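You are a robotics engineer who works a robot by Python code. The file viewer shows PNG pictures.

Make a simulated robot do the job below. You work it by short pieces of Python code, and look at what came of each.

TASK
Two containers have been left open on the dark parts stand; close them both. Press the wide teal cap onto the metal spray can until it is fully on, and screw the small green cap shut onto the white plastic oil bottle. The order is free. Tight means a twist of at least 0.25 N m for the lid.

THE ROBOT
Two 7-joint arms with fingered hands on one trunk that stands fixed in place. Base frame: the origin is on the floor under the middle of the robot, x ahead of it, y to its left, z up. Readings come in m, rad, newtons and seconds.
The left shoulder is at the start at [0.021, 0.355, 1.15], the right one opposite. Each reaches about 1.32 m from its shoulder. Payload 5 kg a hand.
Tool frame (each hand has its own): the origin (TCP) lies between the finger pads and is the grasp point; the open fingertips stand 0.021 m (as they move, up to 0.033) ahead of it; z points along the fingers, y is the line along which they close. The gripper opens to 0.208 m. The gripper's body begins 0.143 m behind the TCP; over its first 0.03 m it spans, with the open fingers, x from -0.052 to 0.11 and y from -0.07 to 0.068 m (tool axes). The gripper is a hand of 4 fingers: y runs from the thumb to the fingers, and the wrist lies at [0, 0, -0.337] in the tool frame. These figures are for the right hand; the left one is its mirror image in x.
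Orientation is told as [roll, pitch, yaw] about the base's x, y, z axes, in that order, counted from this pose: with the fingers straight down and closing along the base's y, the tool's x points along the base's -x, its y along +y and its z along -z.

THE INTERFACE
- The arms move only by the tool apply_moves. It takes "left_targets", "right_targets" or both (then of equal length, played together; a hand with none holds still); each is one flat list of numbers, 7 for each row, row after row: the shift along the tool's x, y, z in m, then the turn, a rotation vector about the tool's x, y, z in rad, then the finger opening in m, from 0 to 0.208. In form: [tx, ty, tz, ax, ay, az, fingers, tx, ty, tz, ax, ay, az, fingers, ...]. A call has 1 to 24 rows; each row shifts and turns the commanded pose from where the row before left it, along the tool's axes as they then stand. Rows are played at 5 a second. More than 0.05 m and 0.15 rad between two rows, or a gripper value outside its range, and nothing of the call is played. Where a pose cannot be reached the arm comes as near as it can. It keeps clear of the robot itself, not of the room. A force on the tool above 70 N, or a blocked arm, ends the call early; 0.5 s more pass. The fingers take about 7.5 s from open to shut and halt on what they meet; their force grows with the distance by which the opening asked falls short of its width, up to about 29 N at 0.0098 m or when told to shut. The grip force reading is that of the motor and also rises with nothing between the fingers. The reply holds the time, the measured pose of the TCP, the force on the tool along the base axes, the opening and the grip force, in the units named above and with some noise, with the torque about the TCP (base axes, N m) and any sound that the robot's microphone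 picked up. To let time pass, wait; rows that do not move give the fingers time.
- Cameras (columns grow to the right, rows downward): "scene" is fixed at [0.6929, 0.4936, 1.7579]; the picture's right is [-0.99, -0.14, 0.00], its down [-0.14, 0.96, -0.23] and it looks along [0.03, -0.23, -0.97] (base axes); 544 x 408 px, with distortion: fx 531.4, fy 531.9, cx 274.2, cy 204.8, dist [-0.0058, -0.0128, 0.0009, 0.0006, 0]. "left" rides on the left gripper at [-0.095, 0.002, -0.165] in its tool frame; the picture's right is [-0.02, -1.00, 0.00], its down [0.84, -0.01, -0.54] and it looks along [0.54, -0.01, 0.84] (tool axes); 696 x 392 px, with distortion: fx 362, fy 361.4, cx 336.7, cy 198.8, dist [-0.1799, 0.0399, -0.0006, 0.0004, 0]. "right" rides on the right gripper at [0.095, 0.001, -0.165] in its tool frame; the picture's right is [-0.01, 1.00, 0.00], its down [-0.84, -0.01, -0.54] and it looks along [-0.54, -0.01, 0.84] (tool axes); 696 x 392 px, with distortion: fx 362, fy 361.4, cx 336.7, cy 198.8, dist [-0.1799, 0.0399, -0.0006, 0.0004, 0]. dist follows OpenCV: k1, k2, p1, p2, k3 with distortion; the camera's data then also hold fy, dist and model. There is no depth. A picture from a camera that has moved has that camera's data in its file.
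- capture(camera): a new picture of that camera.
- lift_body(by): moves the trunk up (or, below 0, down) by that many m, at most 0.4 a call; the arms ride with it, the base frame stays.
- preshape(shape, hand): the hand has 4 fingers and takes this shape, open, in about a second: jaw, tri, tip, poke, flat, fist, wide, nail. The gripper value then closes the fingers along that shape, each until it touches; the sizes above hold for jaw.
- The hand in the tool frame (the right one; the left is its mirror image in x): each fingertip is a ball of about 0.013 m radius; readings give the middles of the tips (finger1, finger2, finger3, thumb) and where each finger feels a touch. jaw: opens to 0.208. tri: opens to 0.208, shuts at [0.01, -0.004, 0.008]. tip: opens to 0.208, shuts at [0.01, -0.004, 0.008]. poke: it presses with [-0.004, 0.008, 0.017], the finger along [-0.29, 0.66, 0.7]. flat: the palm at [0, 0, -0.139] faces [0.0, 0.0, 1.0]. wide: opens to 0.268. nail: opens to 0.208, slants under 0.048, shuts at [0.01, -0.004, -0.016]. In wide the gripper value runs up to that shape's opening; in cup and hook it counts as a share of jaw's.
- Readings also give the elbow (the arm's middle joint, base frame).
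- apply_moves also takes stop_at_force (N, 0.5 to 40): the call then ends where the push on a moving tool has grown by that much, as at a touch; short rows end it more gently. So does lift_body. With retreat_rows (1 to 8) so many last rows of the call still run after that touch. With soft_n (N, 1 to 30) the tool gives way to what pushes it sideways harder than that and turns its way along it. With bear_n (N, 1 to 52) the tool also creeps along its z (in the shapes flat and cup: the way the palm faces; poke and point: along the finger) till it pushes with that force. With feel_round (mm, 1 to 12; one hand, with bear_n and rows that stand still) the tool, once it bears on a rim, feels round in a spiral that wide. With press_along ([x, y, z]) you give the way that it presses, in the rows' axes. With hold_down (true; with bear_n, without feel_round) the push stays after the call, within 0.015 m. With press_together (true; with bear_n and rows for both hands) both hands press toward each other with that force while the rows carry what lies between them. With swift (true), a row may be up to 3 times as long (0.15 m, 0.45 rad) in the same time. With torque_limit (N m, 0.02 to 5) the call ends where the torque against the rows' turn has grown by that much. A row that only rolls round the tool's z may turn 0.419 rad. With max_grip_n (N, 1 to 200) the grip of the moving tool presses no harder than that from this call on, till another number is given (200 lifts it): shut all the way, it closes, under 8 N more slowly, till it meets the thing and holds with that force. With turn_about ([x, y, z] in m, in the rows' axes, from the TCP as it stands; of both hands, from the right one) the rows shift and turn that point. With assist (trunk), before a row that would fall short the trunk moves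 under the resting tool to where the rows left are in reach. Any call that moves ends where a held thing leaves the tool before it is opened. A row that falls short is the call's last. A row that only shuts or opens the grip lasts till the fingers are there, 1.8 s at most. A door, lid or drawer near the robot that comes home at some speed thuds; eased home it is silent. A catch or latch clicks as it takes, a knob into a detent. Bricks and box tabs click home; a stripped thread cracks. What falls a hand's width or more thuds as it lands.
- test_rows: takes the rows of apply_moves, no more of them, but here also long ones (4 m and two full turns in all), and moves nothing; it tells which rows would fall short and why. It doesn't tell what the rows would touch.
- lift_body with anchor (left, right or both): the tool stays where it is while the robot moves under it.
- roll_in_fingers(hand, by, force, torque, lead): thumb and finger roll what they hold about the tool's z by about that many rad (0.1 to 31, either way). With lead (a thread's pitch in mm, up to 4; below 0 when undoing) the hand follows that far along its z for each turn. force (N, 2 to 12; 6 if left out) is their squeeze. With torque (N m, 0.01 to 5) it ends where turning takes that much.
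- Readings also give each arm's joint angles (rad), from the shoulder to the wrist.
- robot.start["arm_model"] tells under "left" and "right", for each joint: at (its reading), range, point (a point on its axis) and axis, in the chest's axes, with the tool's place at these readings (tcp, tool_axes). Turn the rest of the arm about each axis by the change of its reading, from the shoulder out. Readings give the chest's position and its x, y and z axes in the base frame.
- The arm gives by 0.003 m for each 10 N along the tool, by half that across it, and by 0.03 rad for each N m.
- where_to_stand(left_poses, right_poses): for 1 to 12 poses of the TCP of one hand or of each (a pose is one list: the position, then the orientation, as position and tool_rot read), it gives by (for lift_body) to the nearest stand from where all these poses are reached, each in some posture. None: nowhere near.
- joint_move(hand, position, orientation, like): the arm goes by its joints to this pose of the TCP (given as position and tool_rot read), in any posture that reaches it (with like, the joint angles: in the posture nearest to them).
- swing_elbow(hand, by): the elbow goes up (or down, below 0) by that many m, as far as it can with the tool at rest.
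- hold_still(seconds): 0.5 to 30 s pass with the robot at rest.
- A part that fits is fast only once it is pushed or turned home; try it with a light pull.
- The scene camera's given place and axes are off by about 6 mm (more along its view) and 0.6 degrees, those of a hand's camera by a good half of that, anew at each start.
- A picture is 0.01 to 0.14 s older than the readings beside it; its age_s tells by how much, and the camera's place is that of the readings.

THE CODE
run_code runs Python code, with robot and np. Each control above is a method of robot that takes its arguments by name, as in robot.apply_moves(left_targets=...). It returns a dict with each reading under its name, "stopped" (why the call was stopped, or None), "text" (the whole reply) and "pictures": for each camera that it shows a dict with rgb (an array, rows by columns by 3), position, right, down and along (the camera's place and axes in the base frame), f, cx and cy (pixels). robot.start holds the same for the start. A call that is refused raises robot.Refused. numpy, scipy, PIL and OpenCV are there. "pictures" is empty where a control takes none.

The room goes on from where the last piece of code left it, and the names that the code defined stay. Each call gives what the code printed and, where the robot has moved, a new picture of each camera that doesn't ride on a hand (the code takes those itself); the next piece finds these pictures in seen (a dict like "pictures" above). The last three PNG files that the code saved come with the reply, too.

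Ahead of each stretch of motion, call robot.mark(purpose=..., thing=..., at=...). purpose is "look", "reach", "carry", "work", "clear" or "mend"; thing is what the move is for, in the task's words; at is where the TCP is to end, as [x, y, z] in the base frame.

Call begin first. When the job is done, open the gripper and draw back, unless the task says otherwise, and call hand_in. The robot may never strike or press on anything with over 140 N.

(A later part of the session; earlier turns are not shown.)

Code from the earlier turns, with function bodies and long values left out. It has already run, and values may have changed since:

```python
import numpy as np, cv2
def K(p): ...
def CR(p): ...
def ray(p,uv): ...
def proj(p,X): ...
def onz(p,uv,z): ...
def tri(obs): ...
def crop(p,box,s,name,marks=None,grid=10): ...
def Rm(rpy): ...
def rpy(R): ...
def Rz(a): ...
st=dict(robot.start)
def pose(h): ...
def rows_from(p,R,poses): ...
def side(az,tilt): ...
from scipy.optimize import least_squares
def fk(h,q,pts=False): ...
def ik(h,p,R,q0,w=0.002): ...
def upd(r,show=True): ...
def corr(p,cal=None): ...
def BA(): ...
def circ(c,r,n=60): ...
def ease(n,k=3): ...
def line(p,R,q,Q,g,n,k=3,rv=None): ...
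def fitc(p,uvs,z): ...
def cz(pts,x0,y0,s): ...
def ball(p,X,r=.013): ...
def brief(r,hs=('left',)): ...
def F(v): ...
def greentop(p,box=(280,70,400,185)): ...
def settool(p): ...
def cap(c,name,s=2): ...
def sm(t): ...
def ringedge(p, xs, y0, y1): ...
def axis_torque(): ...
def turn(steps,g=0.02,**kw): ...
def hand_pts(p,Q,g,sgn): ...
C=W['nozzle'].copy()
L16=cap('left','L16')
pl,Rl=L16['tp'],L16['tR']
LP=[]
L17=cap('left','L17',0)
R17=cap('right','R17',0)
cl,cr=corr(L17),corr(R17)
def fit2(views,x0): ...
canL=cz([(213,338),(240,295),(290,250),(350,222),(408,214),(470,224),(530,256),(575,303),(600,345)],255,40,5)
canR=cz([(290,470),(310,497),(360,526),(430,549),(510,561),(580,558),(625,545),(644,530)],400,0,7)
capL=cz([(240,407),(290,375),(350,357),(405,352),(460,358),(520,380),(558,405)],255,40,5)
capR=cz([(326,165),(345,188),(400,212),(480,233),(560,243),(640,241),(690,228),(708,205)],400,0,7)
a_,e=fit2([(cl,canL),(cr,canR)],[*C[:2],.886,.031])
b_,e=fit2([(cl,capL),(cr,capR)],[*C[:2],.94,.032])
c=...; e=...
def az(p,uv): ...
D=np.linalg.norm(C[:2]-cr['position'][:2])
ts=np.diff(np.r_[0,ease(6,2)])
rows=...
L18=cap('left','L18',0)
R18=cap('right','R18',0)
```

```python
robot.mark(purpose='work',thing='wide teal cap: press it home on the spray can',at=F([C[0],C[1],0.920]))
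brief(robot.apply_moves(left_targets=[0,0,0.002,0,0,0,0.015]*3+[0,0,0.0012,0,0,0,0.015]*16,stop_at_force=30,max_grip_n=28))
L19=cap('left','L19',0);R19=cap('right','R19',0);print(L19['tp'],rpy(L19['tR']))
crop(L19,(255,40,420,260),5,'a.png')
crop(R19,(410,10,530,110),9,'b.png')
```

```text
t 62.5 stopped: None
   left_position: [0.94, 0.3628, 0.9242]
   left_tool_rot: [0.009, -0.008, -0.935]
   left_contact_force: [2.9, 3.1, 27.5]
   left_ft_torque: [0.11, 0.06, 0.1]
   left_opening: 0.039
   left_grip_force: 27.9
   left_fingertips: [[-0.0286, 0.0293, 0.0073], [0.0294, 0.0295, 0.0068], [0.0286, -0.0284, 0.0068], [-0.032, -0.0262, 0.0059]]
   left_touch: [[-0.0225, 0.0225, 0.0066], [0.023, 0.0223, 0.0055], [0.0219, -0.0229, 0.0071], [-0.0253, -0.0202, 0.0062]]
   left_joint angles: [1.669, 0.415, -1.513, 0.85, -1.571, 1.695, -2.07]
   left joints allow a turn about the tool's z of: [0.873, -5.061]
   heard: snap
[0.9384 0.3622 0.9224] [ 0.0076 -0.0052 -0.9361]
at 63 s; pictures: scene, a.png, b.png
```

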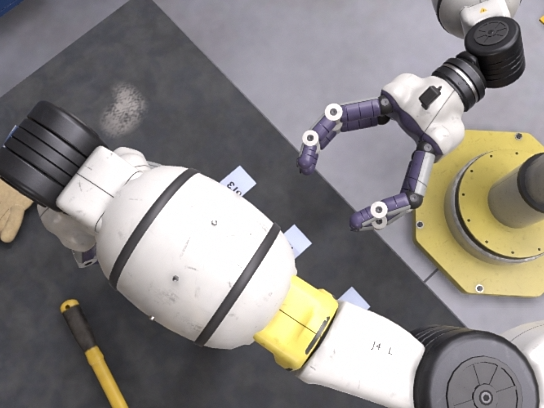

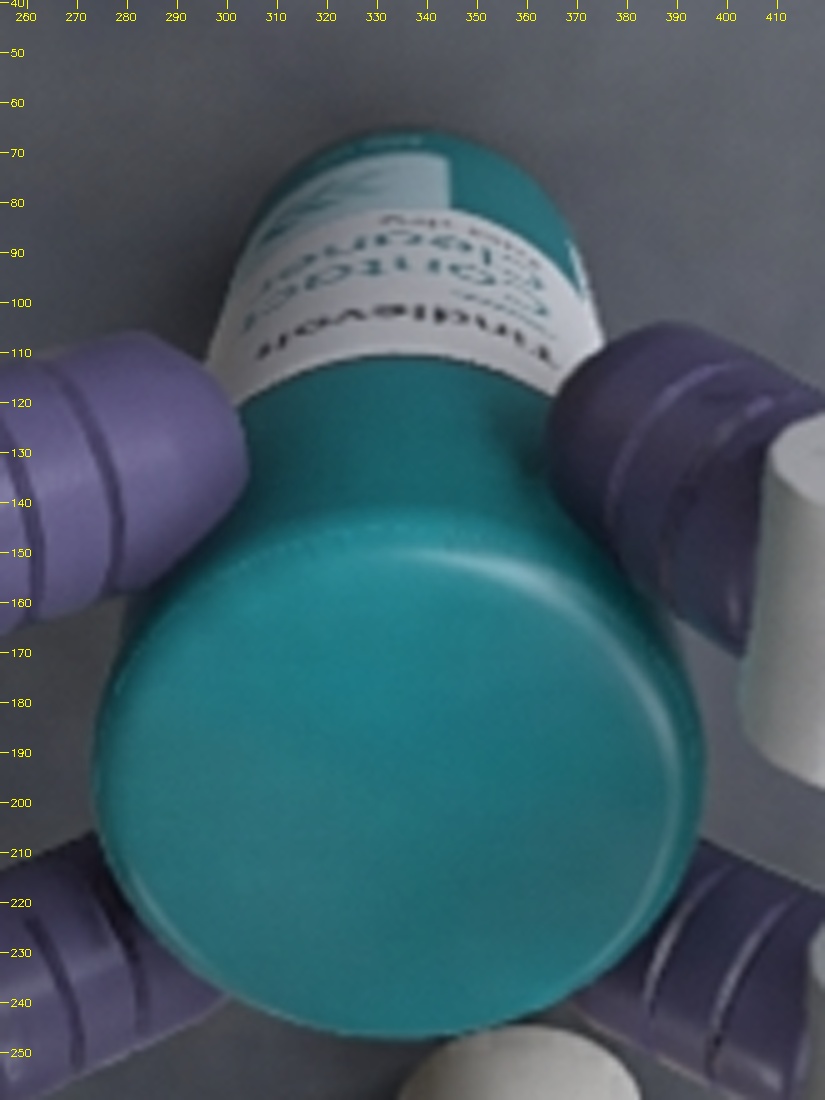

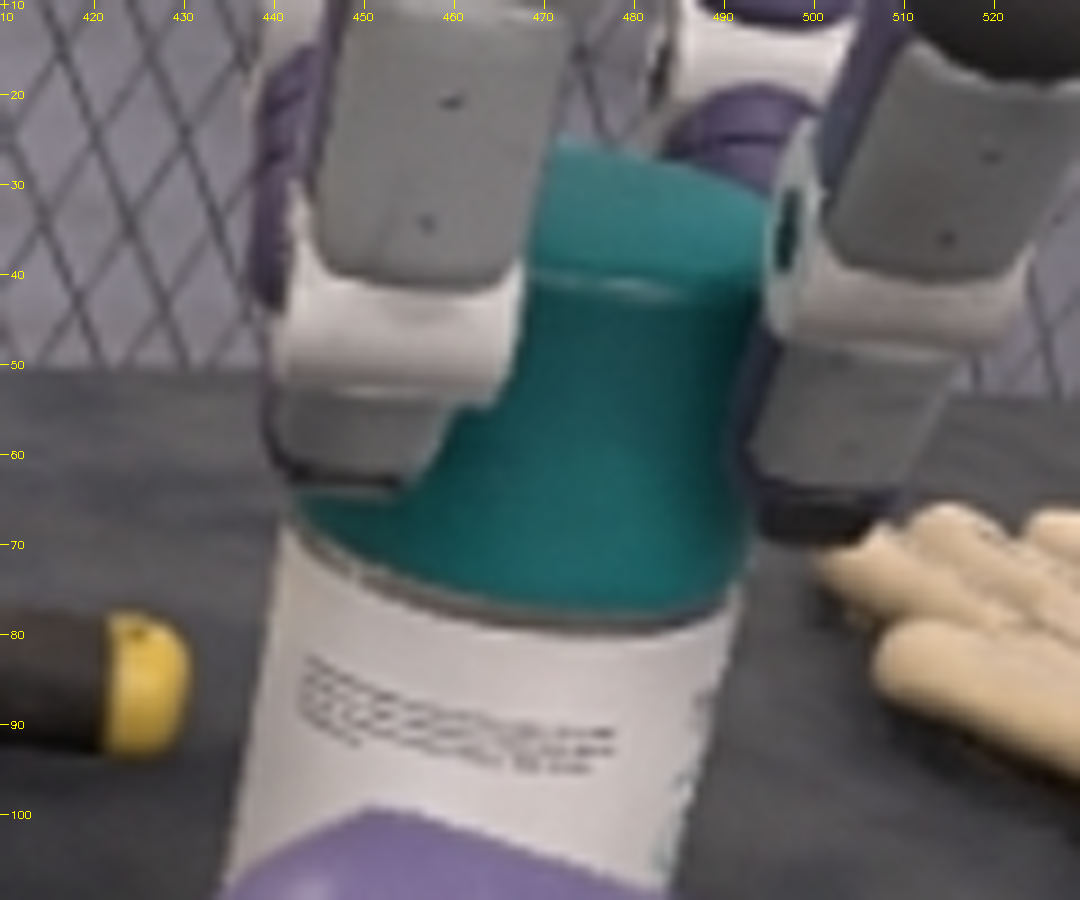

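```python
brief(robot.apply_moves(left_targets=[0,0,0.0012,0,0,0,0.015]*6,stop_at_force=13))
L20=cap('left','L20',0);R20=cap('right','R20',0);print(L20['tp'],rpy(L20['tR']))
def gap(p,xs=range(466,480)):
    im=p['rgb'].astype(float);o=[]
    for x in xs:
        col=im[60:90,x];t=col[:,1]-col[:,0];h=t[:4].mean()/2;i=np.argmax(t<h);a=i-1+(t[i-1]-h)/(t[i-1]-t[i])
        g=col[:,1];top=g[23:25].mean();j=22
        lo=g[i:22].min();h=(top+lo)/2
        while g[j]>h:j-=1
        o.append((60+a,60+j+(h-g[j])/(g[j+1]-g[j])))
    return np.mean(o,0)
print(gap(R18),gap(R19),gap(R20))
crop(R20,(410,10,530,110),9,'b.png')
```

```text
t 64.6 stopped: stopped in row 6 (left hand): the force on the tool changed by as much as was asked; the commanded pose now lies on the row's line, as far along as the tool got
   left_position: [0.9409, 0.3642, 0.9232]
   left_tool_rot: [0.003, -0.005, -0.94]
   left_contact_force: [-2.0, 0.0, 6.9]
   left_ft_torque: [-0.04, 0.1, -0.04]
   left_opening: 0.0394
   left_grip_force: 28.5
   left_fingertips: [[-0.0286, 0.0293, 0.0073], [0.0294, 0.0295, 0.0068], [0.0292, -0.0295, 0.0069], [-0.032, -0.0262, 0.0059]]
   left_touch: [[-0.0226, 0.0215, 0.0075], [0.0234, 0.024, 0.0052], [0.0229, -0.0231, 0.0074], [-0.0255, -0.0199, 0.0062]]
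   left_joint angles: [1.67, 0.414, -1.511, 0.845, -1.571, 1.696, -2.075]
   left joints allow a turn about the tool's z of: [0.873, -5.061]
   stopped in row 6 (left hand): the force on the tool changed by as much as was asked; the commanded pose now lies on the row's line, as far along as the tool got
[0.9389 0.3633 0.9238] [ 0.006  -0.0053 -0.9377]
[68.8355 79.2303] [76.9745 80.1123] [76.8714 79.8156]
at 65 s; pictures: scene, b.png
```

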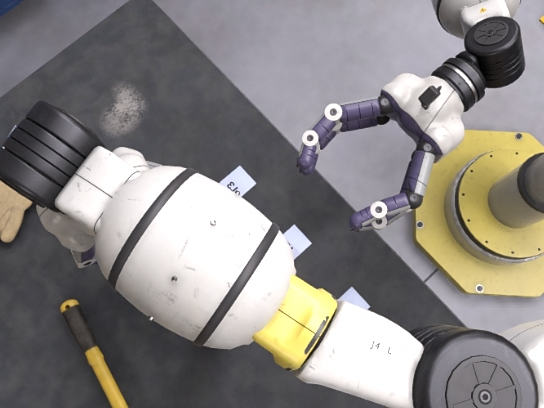

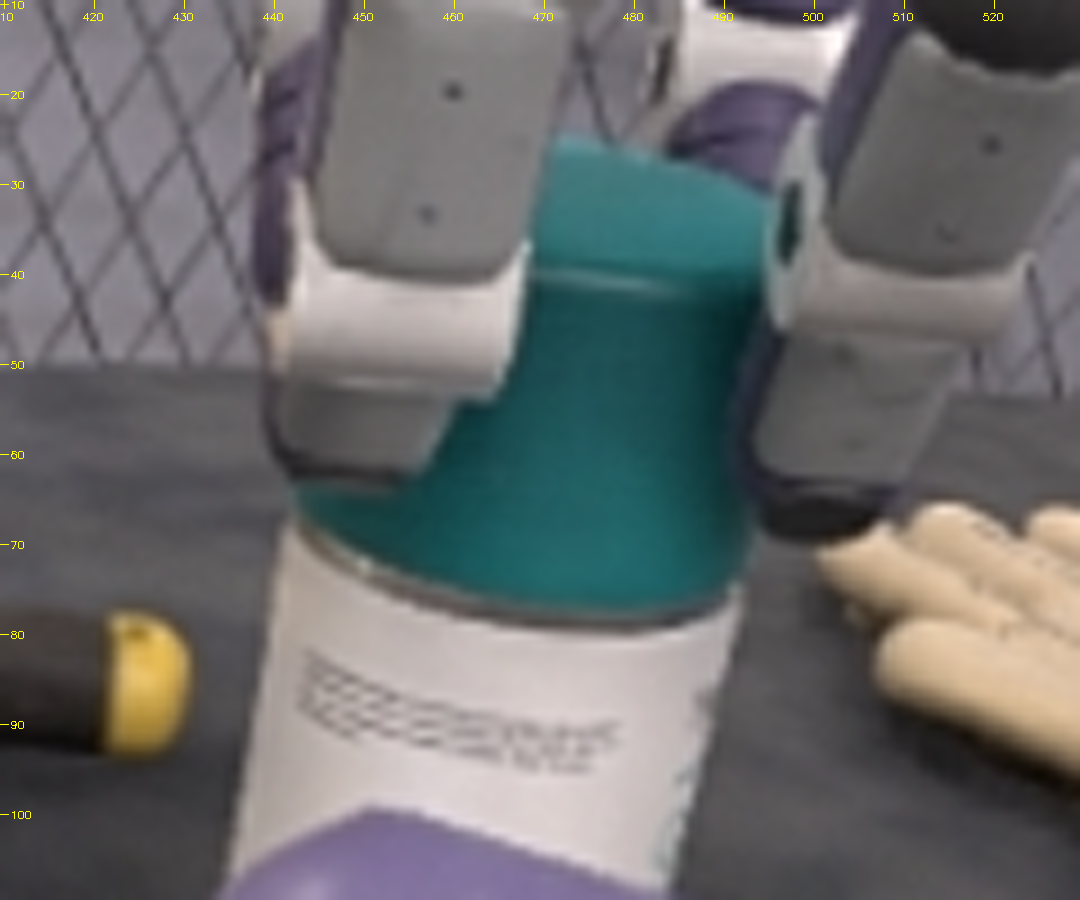

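```python
robot.mark(purpose='work',thing='wide teal cap: check the fit with a light pull',at=F([C[0],C[1],0.927]))
brief(robot.apply_moves(left_targets=[0,0,-0.0018,0,0,0,0.015]*4+[0,0,0,0,0,0,0.015]*3))
L21=cap('left','L21',0);R21=cap('right','R21',0);print(L21['tp'],rpy(L21['tR']))
print(gap(R20),gap(R21))
crop(R21,(410,10,530,175),6,'b.png')
```

```text
t 66.2 stopped: None
   left_position: [0.9377, 0.3642, 0.926]
   left_tool_rot: [0.005, -0.003, -0.94]
   left_contact_force: [-0.3, -0.2, -3.9]
   left_mean force: [-0.12, -0.13, -3.39]
   left_ft_torque: [-0.02, -0.01, -0.01]
   left_opening: 0.0393
   left_grip_force: 28.4
   left_fingertips: [[-0.0286, 0.0293, 0.0073], [0.0294, 0.0295, 0.0068], [0.0292, -0.0295, 0.0069], [-0.032, -0.0262, 0.0059]]
   left_touch: [[-0.0231, 0.0221, 0.0072], [0.0228, 0.0226, 0.0059], [0.0234, -0.0238, 0.0073], [-0.025, -0.0204, 0.0053]]
   left_joint angles: [1.674, 0.417, -1.511, 0.855, -1.569, 1.7, -2.07]
   left joints allow a turn about the tool's z of: [0.873, -5.061]
[0.9382 0.3628 0.9265] [ 0.0039 -0.0036 -0.9388]
[76.8714 79.8156] [74.9281 77.8892]
at 66 s; pictures: scene, b.png
```

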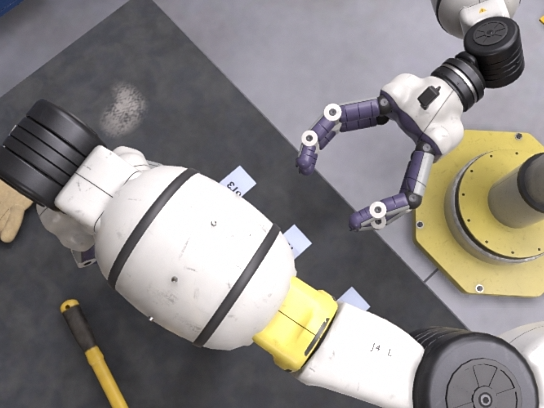

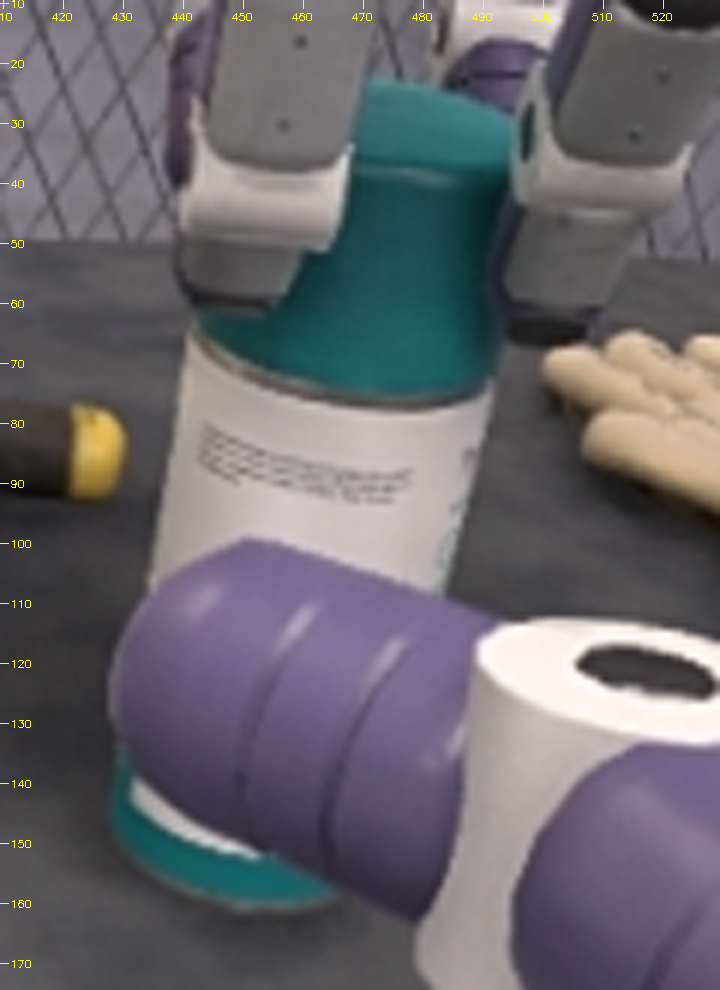

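```python
end=np.array([0.85,0.42,1.08])
robot.mark(purpose='clear',thing='wide teal cap and spray can',at=F(end))
brief(robot.apply_moves(left_targets=[0,0,0.0014,0,0,0,0.015]*3+[0,0,0,0,0,0,0.015]+[0,0,0,0,0,0,0.068]))
if st['left_opening']>0.06:
    pl,Rl=pose('left');LP=[]
    for i in range(1,13):
        LP.append((np.r_[pl[:2]+(end[:2]-pl[:2])*sm((i-4)/8),pl[2]+(end[2]-pl[2])*sm(i/12)],Rl,0.11))
    a=rows_from(pl,Rl,LP);t=robot.test_rows(left_targets=a)['text'];print(t)
    if t.startswith('every'): brief(robot.apply_moves(left_targets=a),('left','right'))
L22=cap('left','L22');R22=cap('right','R22');print(gap(R22))
crop(R22,(270,10,520,170),5,'b.png')
```

```text
t 68.3 stopped: None
   left_position: [0.9395, 0.3636, 0.9224]
   left_tool_rot: [0.005, -0.003, -0.94]
   left_contact_force: [-0.6, 0.2, 0.1]
   left_mean force: [0.11, 0.45, 0.78]
   left_ft_torque: [0.02, 0.03, -0.01]
   left_opening: 0.0703
   left_grip_force: 0.0
   left_fingertips: [[-0.029, 0.0471, 0.0085], [0.0283, 0.0472, 0.0081], [0.0288, -0.0478, 0.007], [-0.03, -0.0473, 0.0072]]
   left_joint angles: [1.67, 0.417, -1.511, 0.855, -1.571, 1.696, -2.07]
   left joints allow a turn about the tool's z of: [0.873, -5.061]
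every row is in reach
left fingertips at the last pose, as now bent (base frame): [[0.904, 0.424, 1.073], [0.87, 0.471, 1.073], [0.793, 0.415, 1.072], [0.829, 0.368, 1.072]]
t 71.3 stopped: None
   left_position: [0.8512, 0.4188, 1.0812]
   left_tool_rot: [0.005, -0.005, -0.94]
   left_contact_force: [0.2, 0.1, 0.3]
   left_ft_torque: [-0.01, 0.02, 0.0]
   left_opening: 0.109
   left_grip_force: 0.0
   left_fingertips: [[-0.0289, 0.068, 0.0091], [0.0286, 0.0674, 0.0091], [0.0289, -0.0673, 0.0076], [-0.0303, -0.0676, 0.0078]]
   left_joint angles: [1.871, 0.604, -1.536, 1.112, -1.44, 1.854, -1.979]
   right_position: [0.6245, 0.265, 0.9373]
   right_tool_rot: [-0.003, 1.393, -2.307]
   right_contact_force: [0.8, -0.2, 0.9]
   right_ft_torque: [0.0, -0.01, 0.02]
   right_opening: 0.0996
   right_grip_force: 0.1
   right_fingertips: [[0.0289, 0.062, 0.0083], [-0.0284, 0.0628, 0.0089], [-0.0282, -0.0632, 0.0076], [0.0299, -0.0625, 0.0084]]
   right_joint angles: [0.927, 0.218, -1.333, 2.094, -0.059, -1.002, 2.581]
   left joints allow a turn about the tool's z of: [0.873, -5.061]
[75.8489 79.1741]
at 71 s; pictures: scene, L22.png, R22.png, b.png
```

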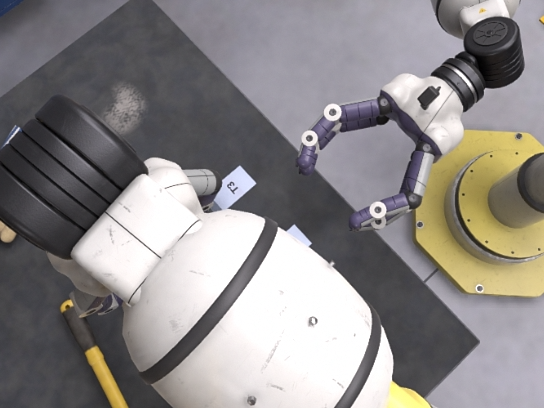

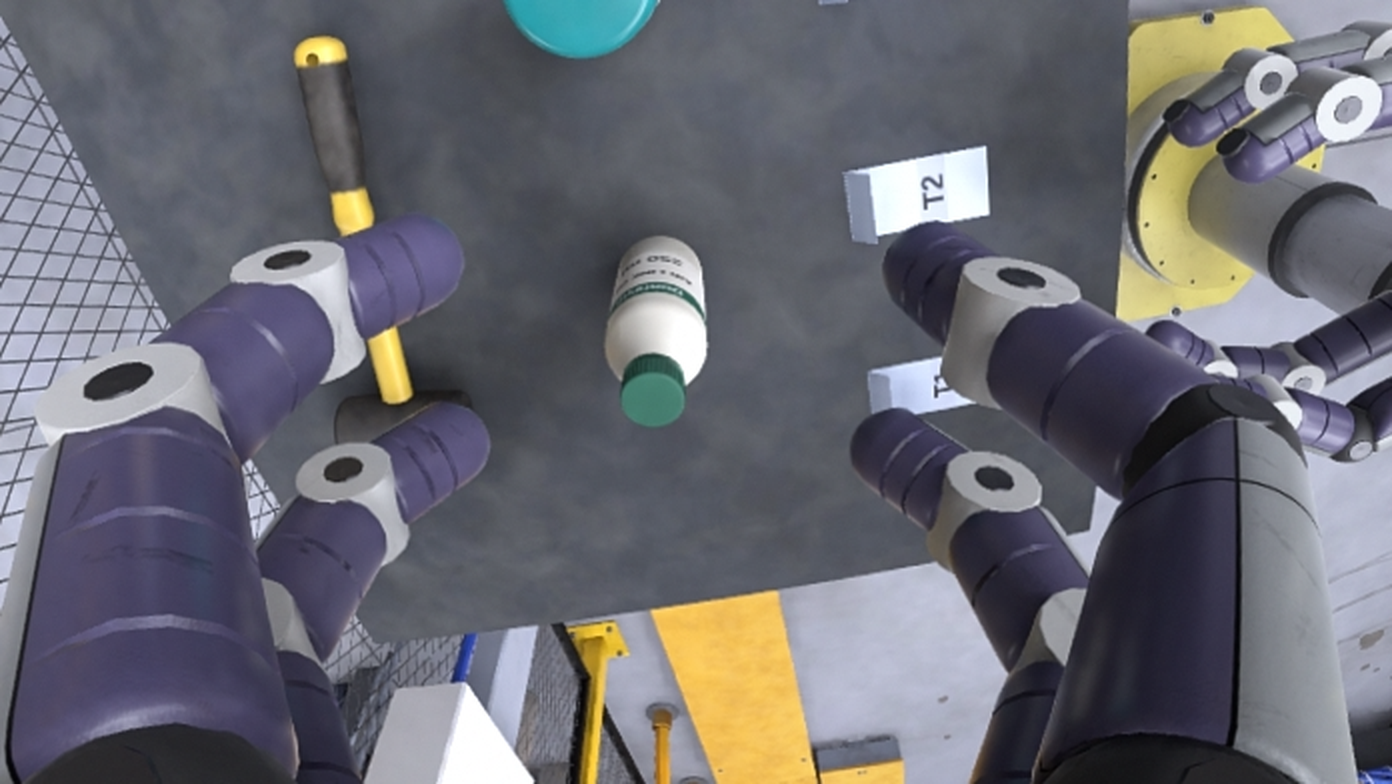

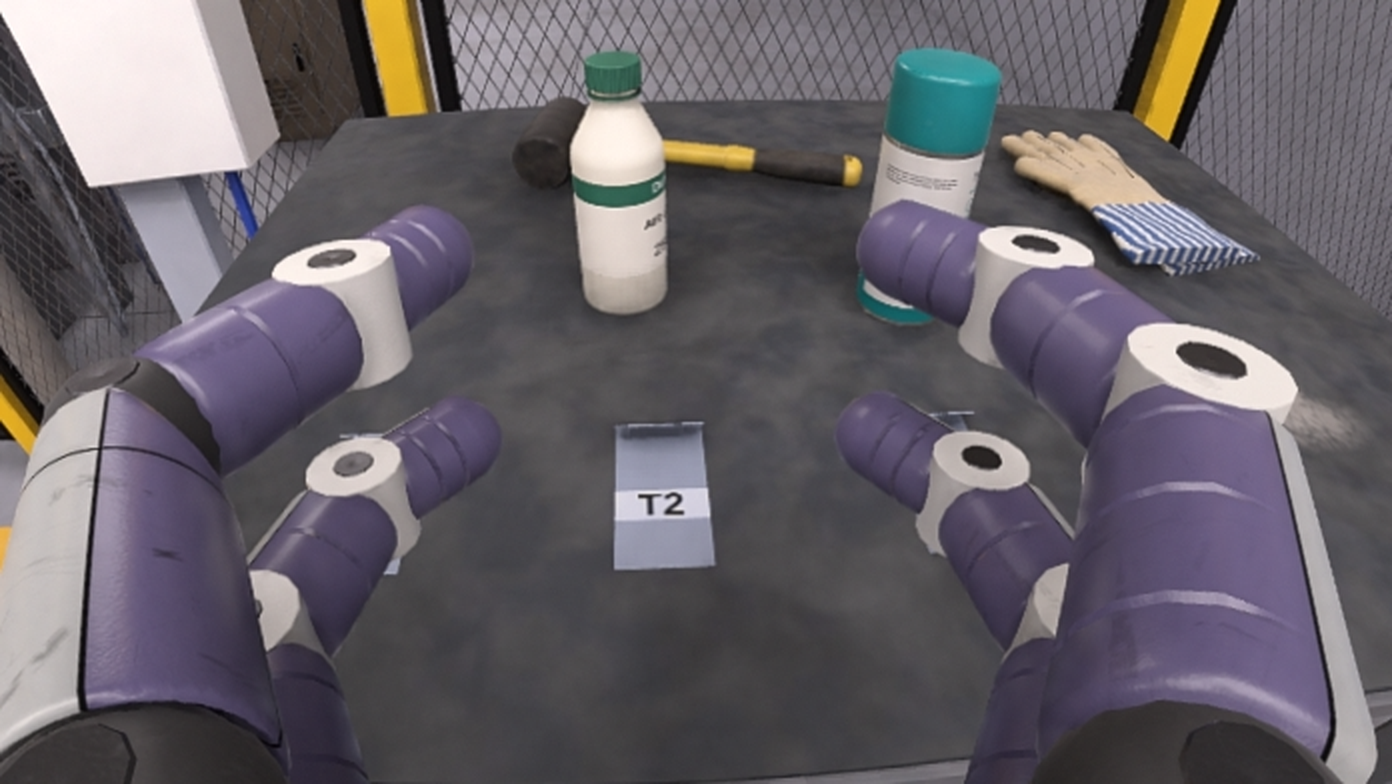

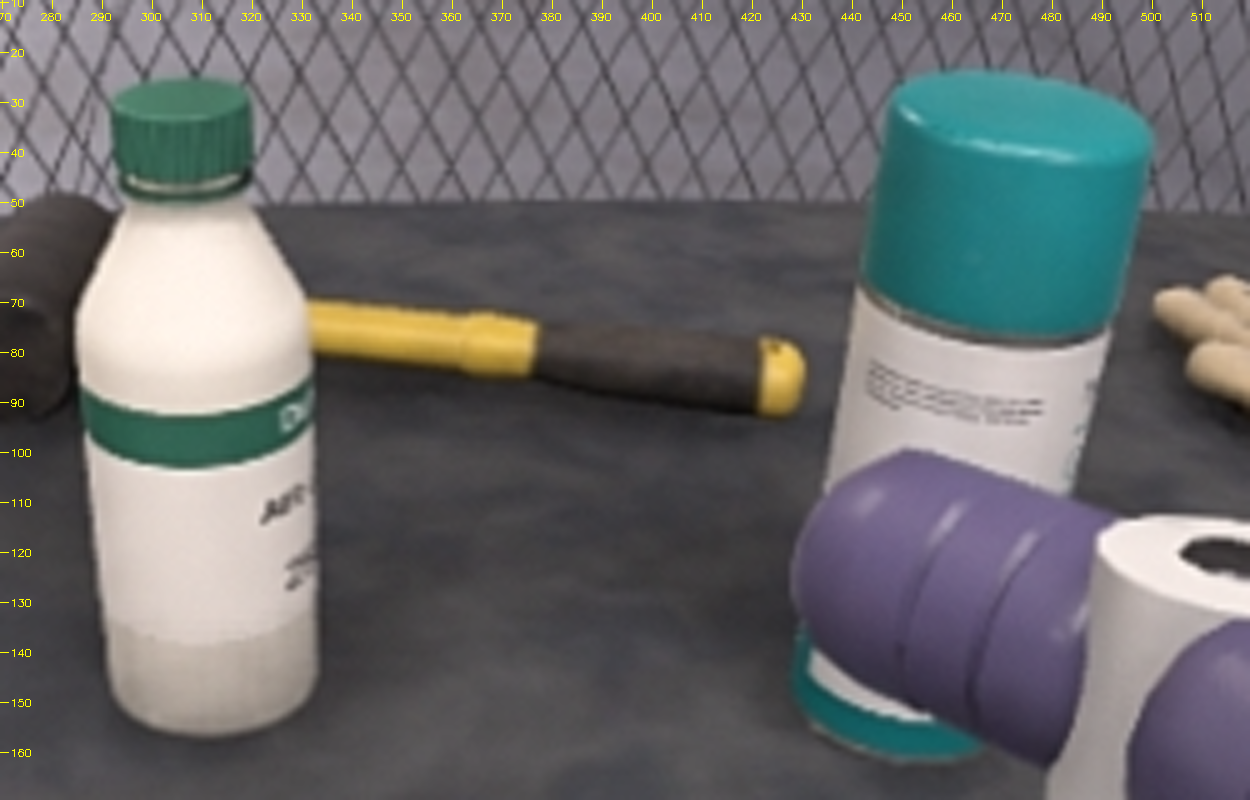

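Request:
hand_in()

```text
Handed in.
```

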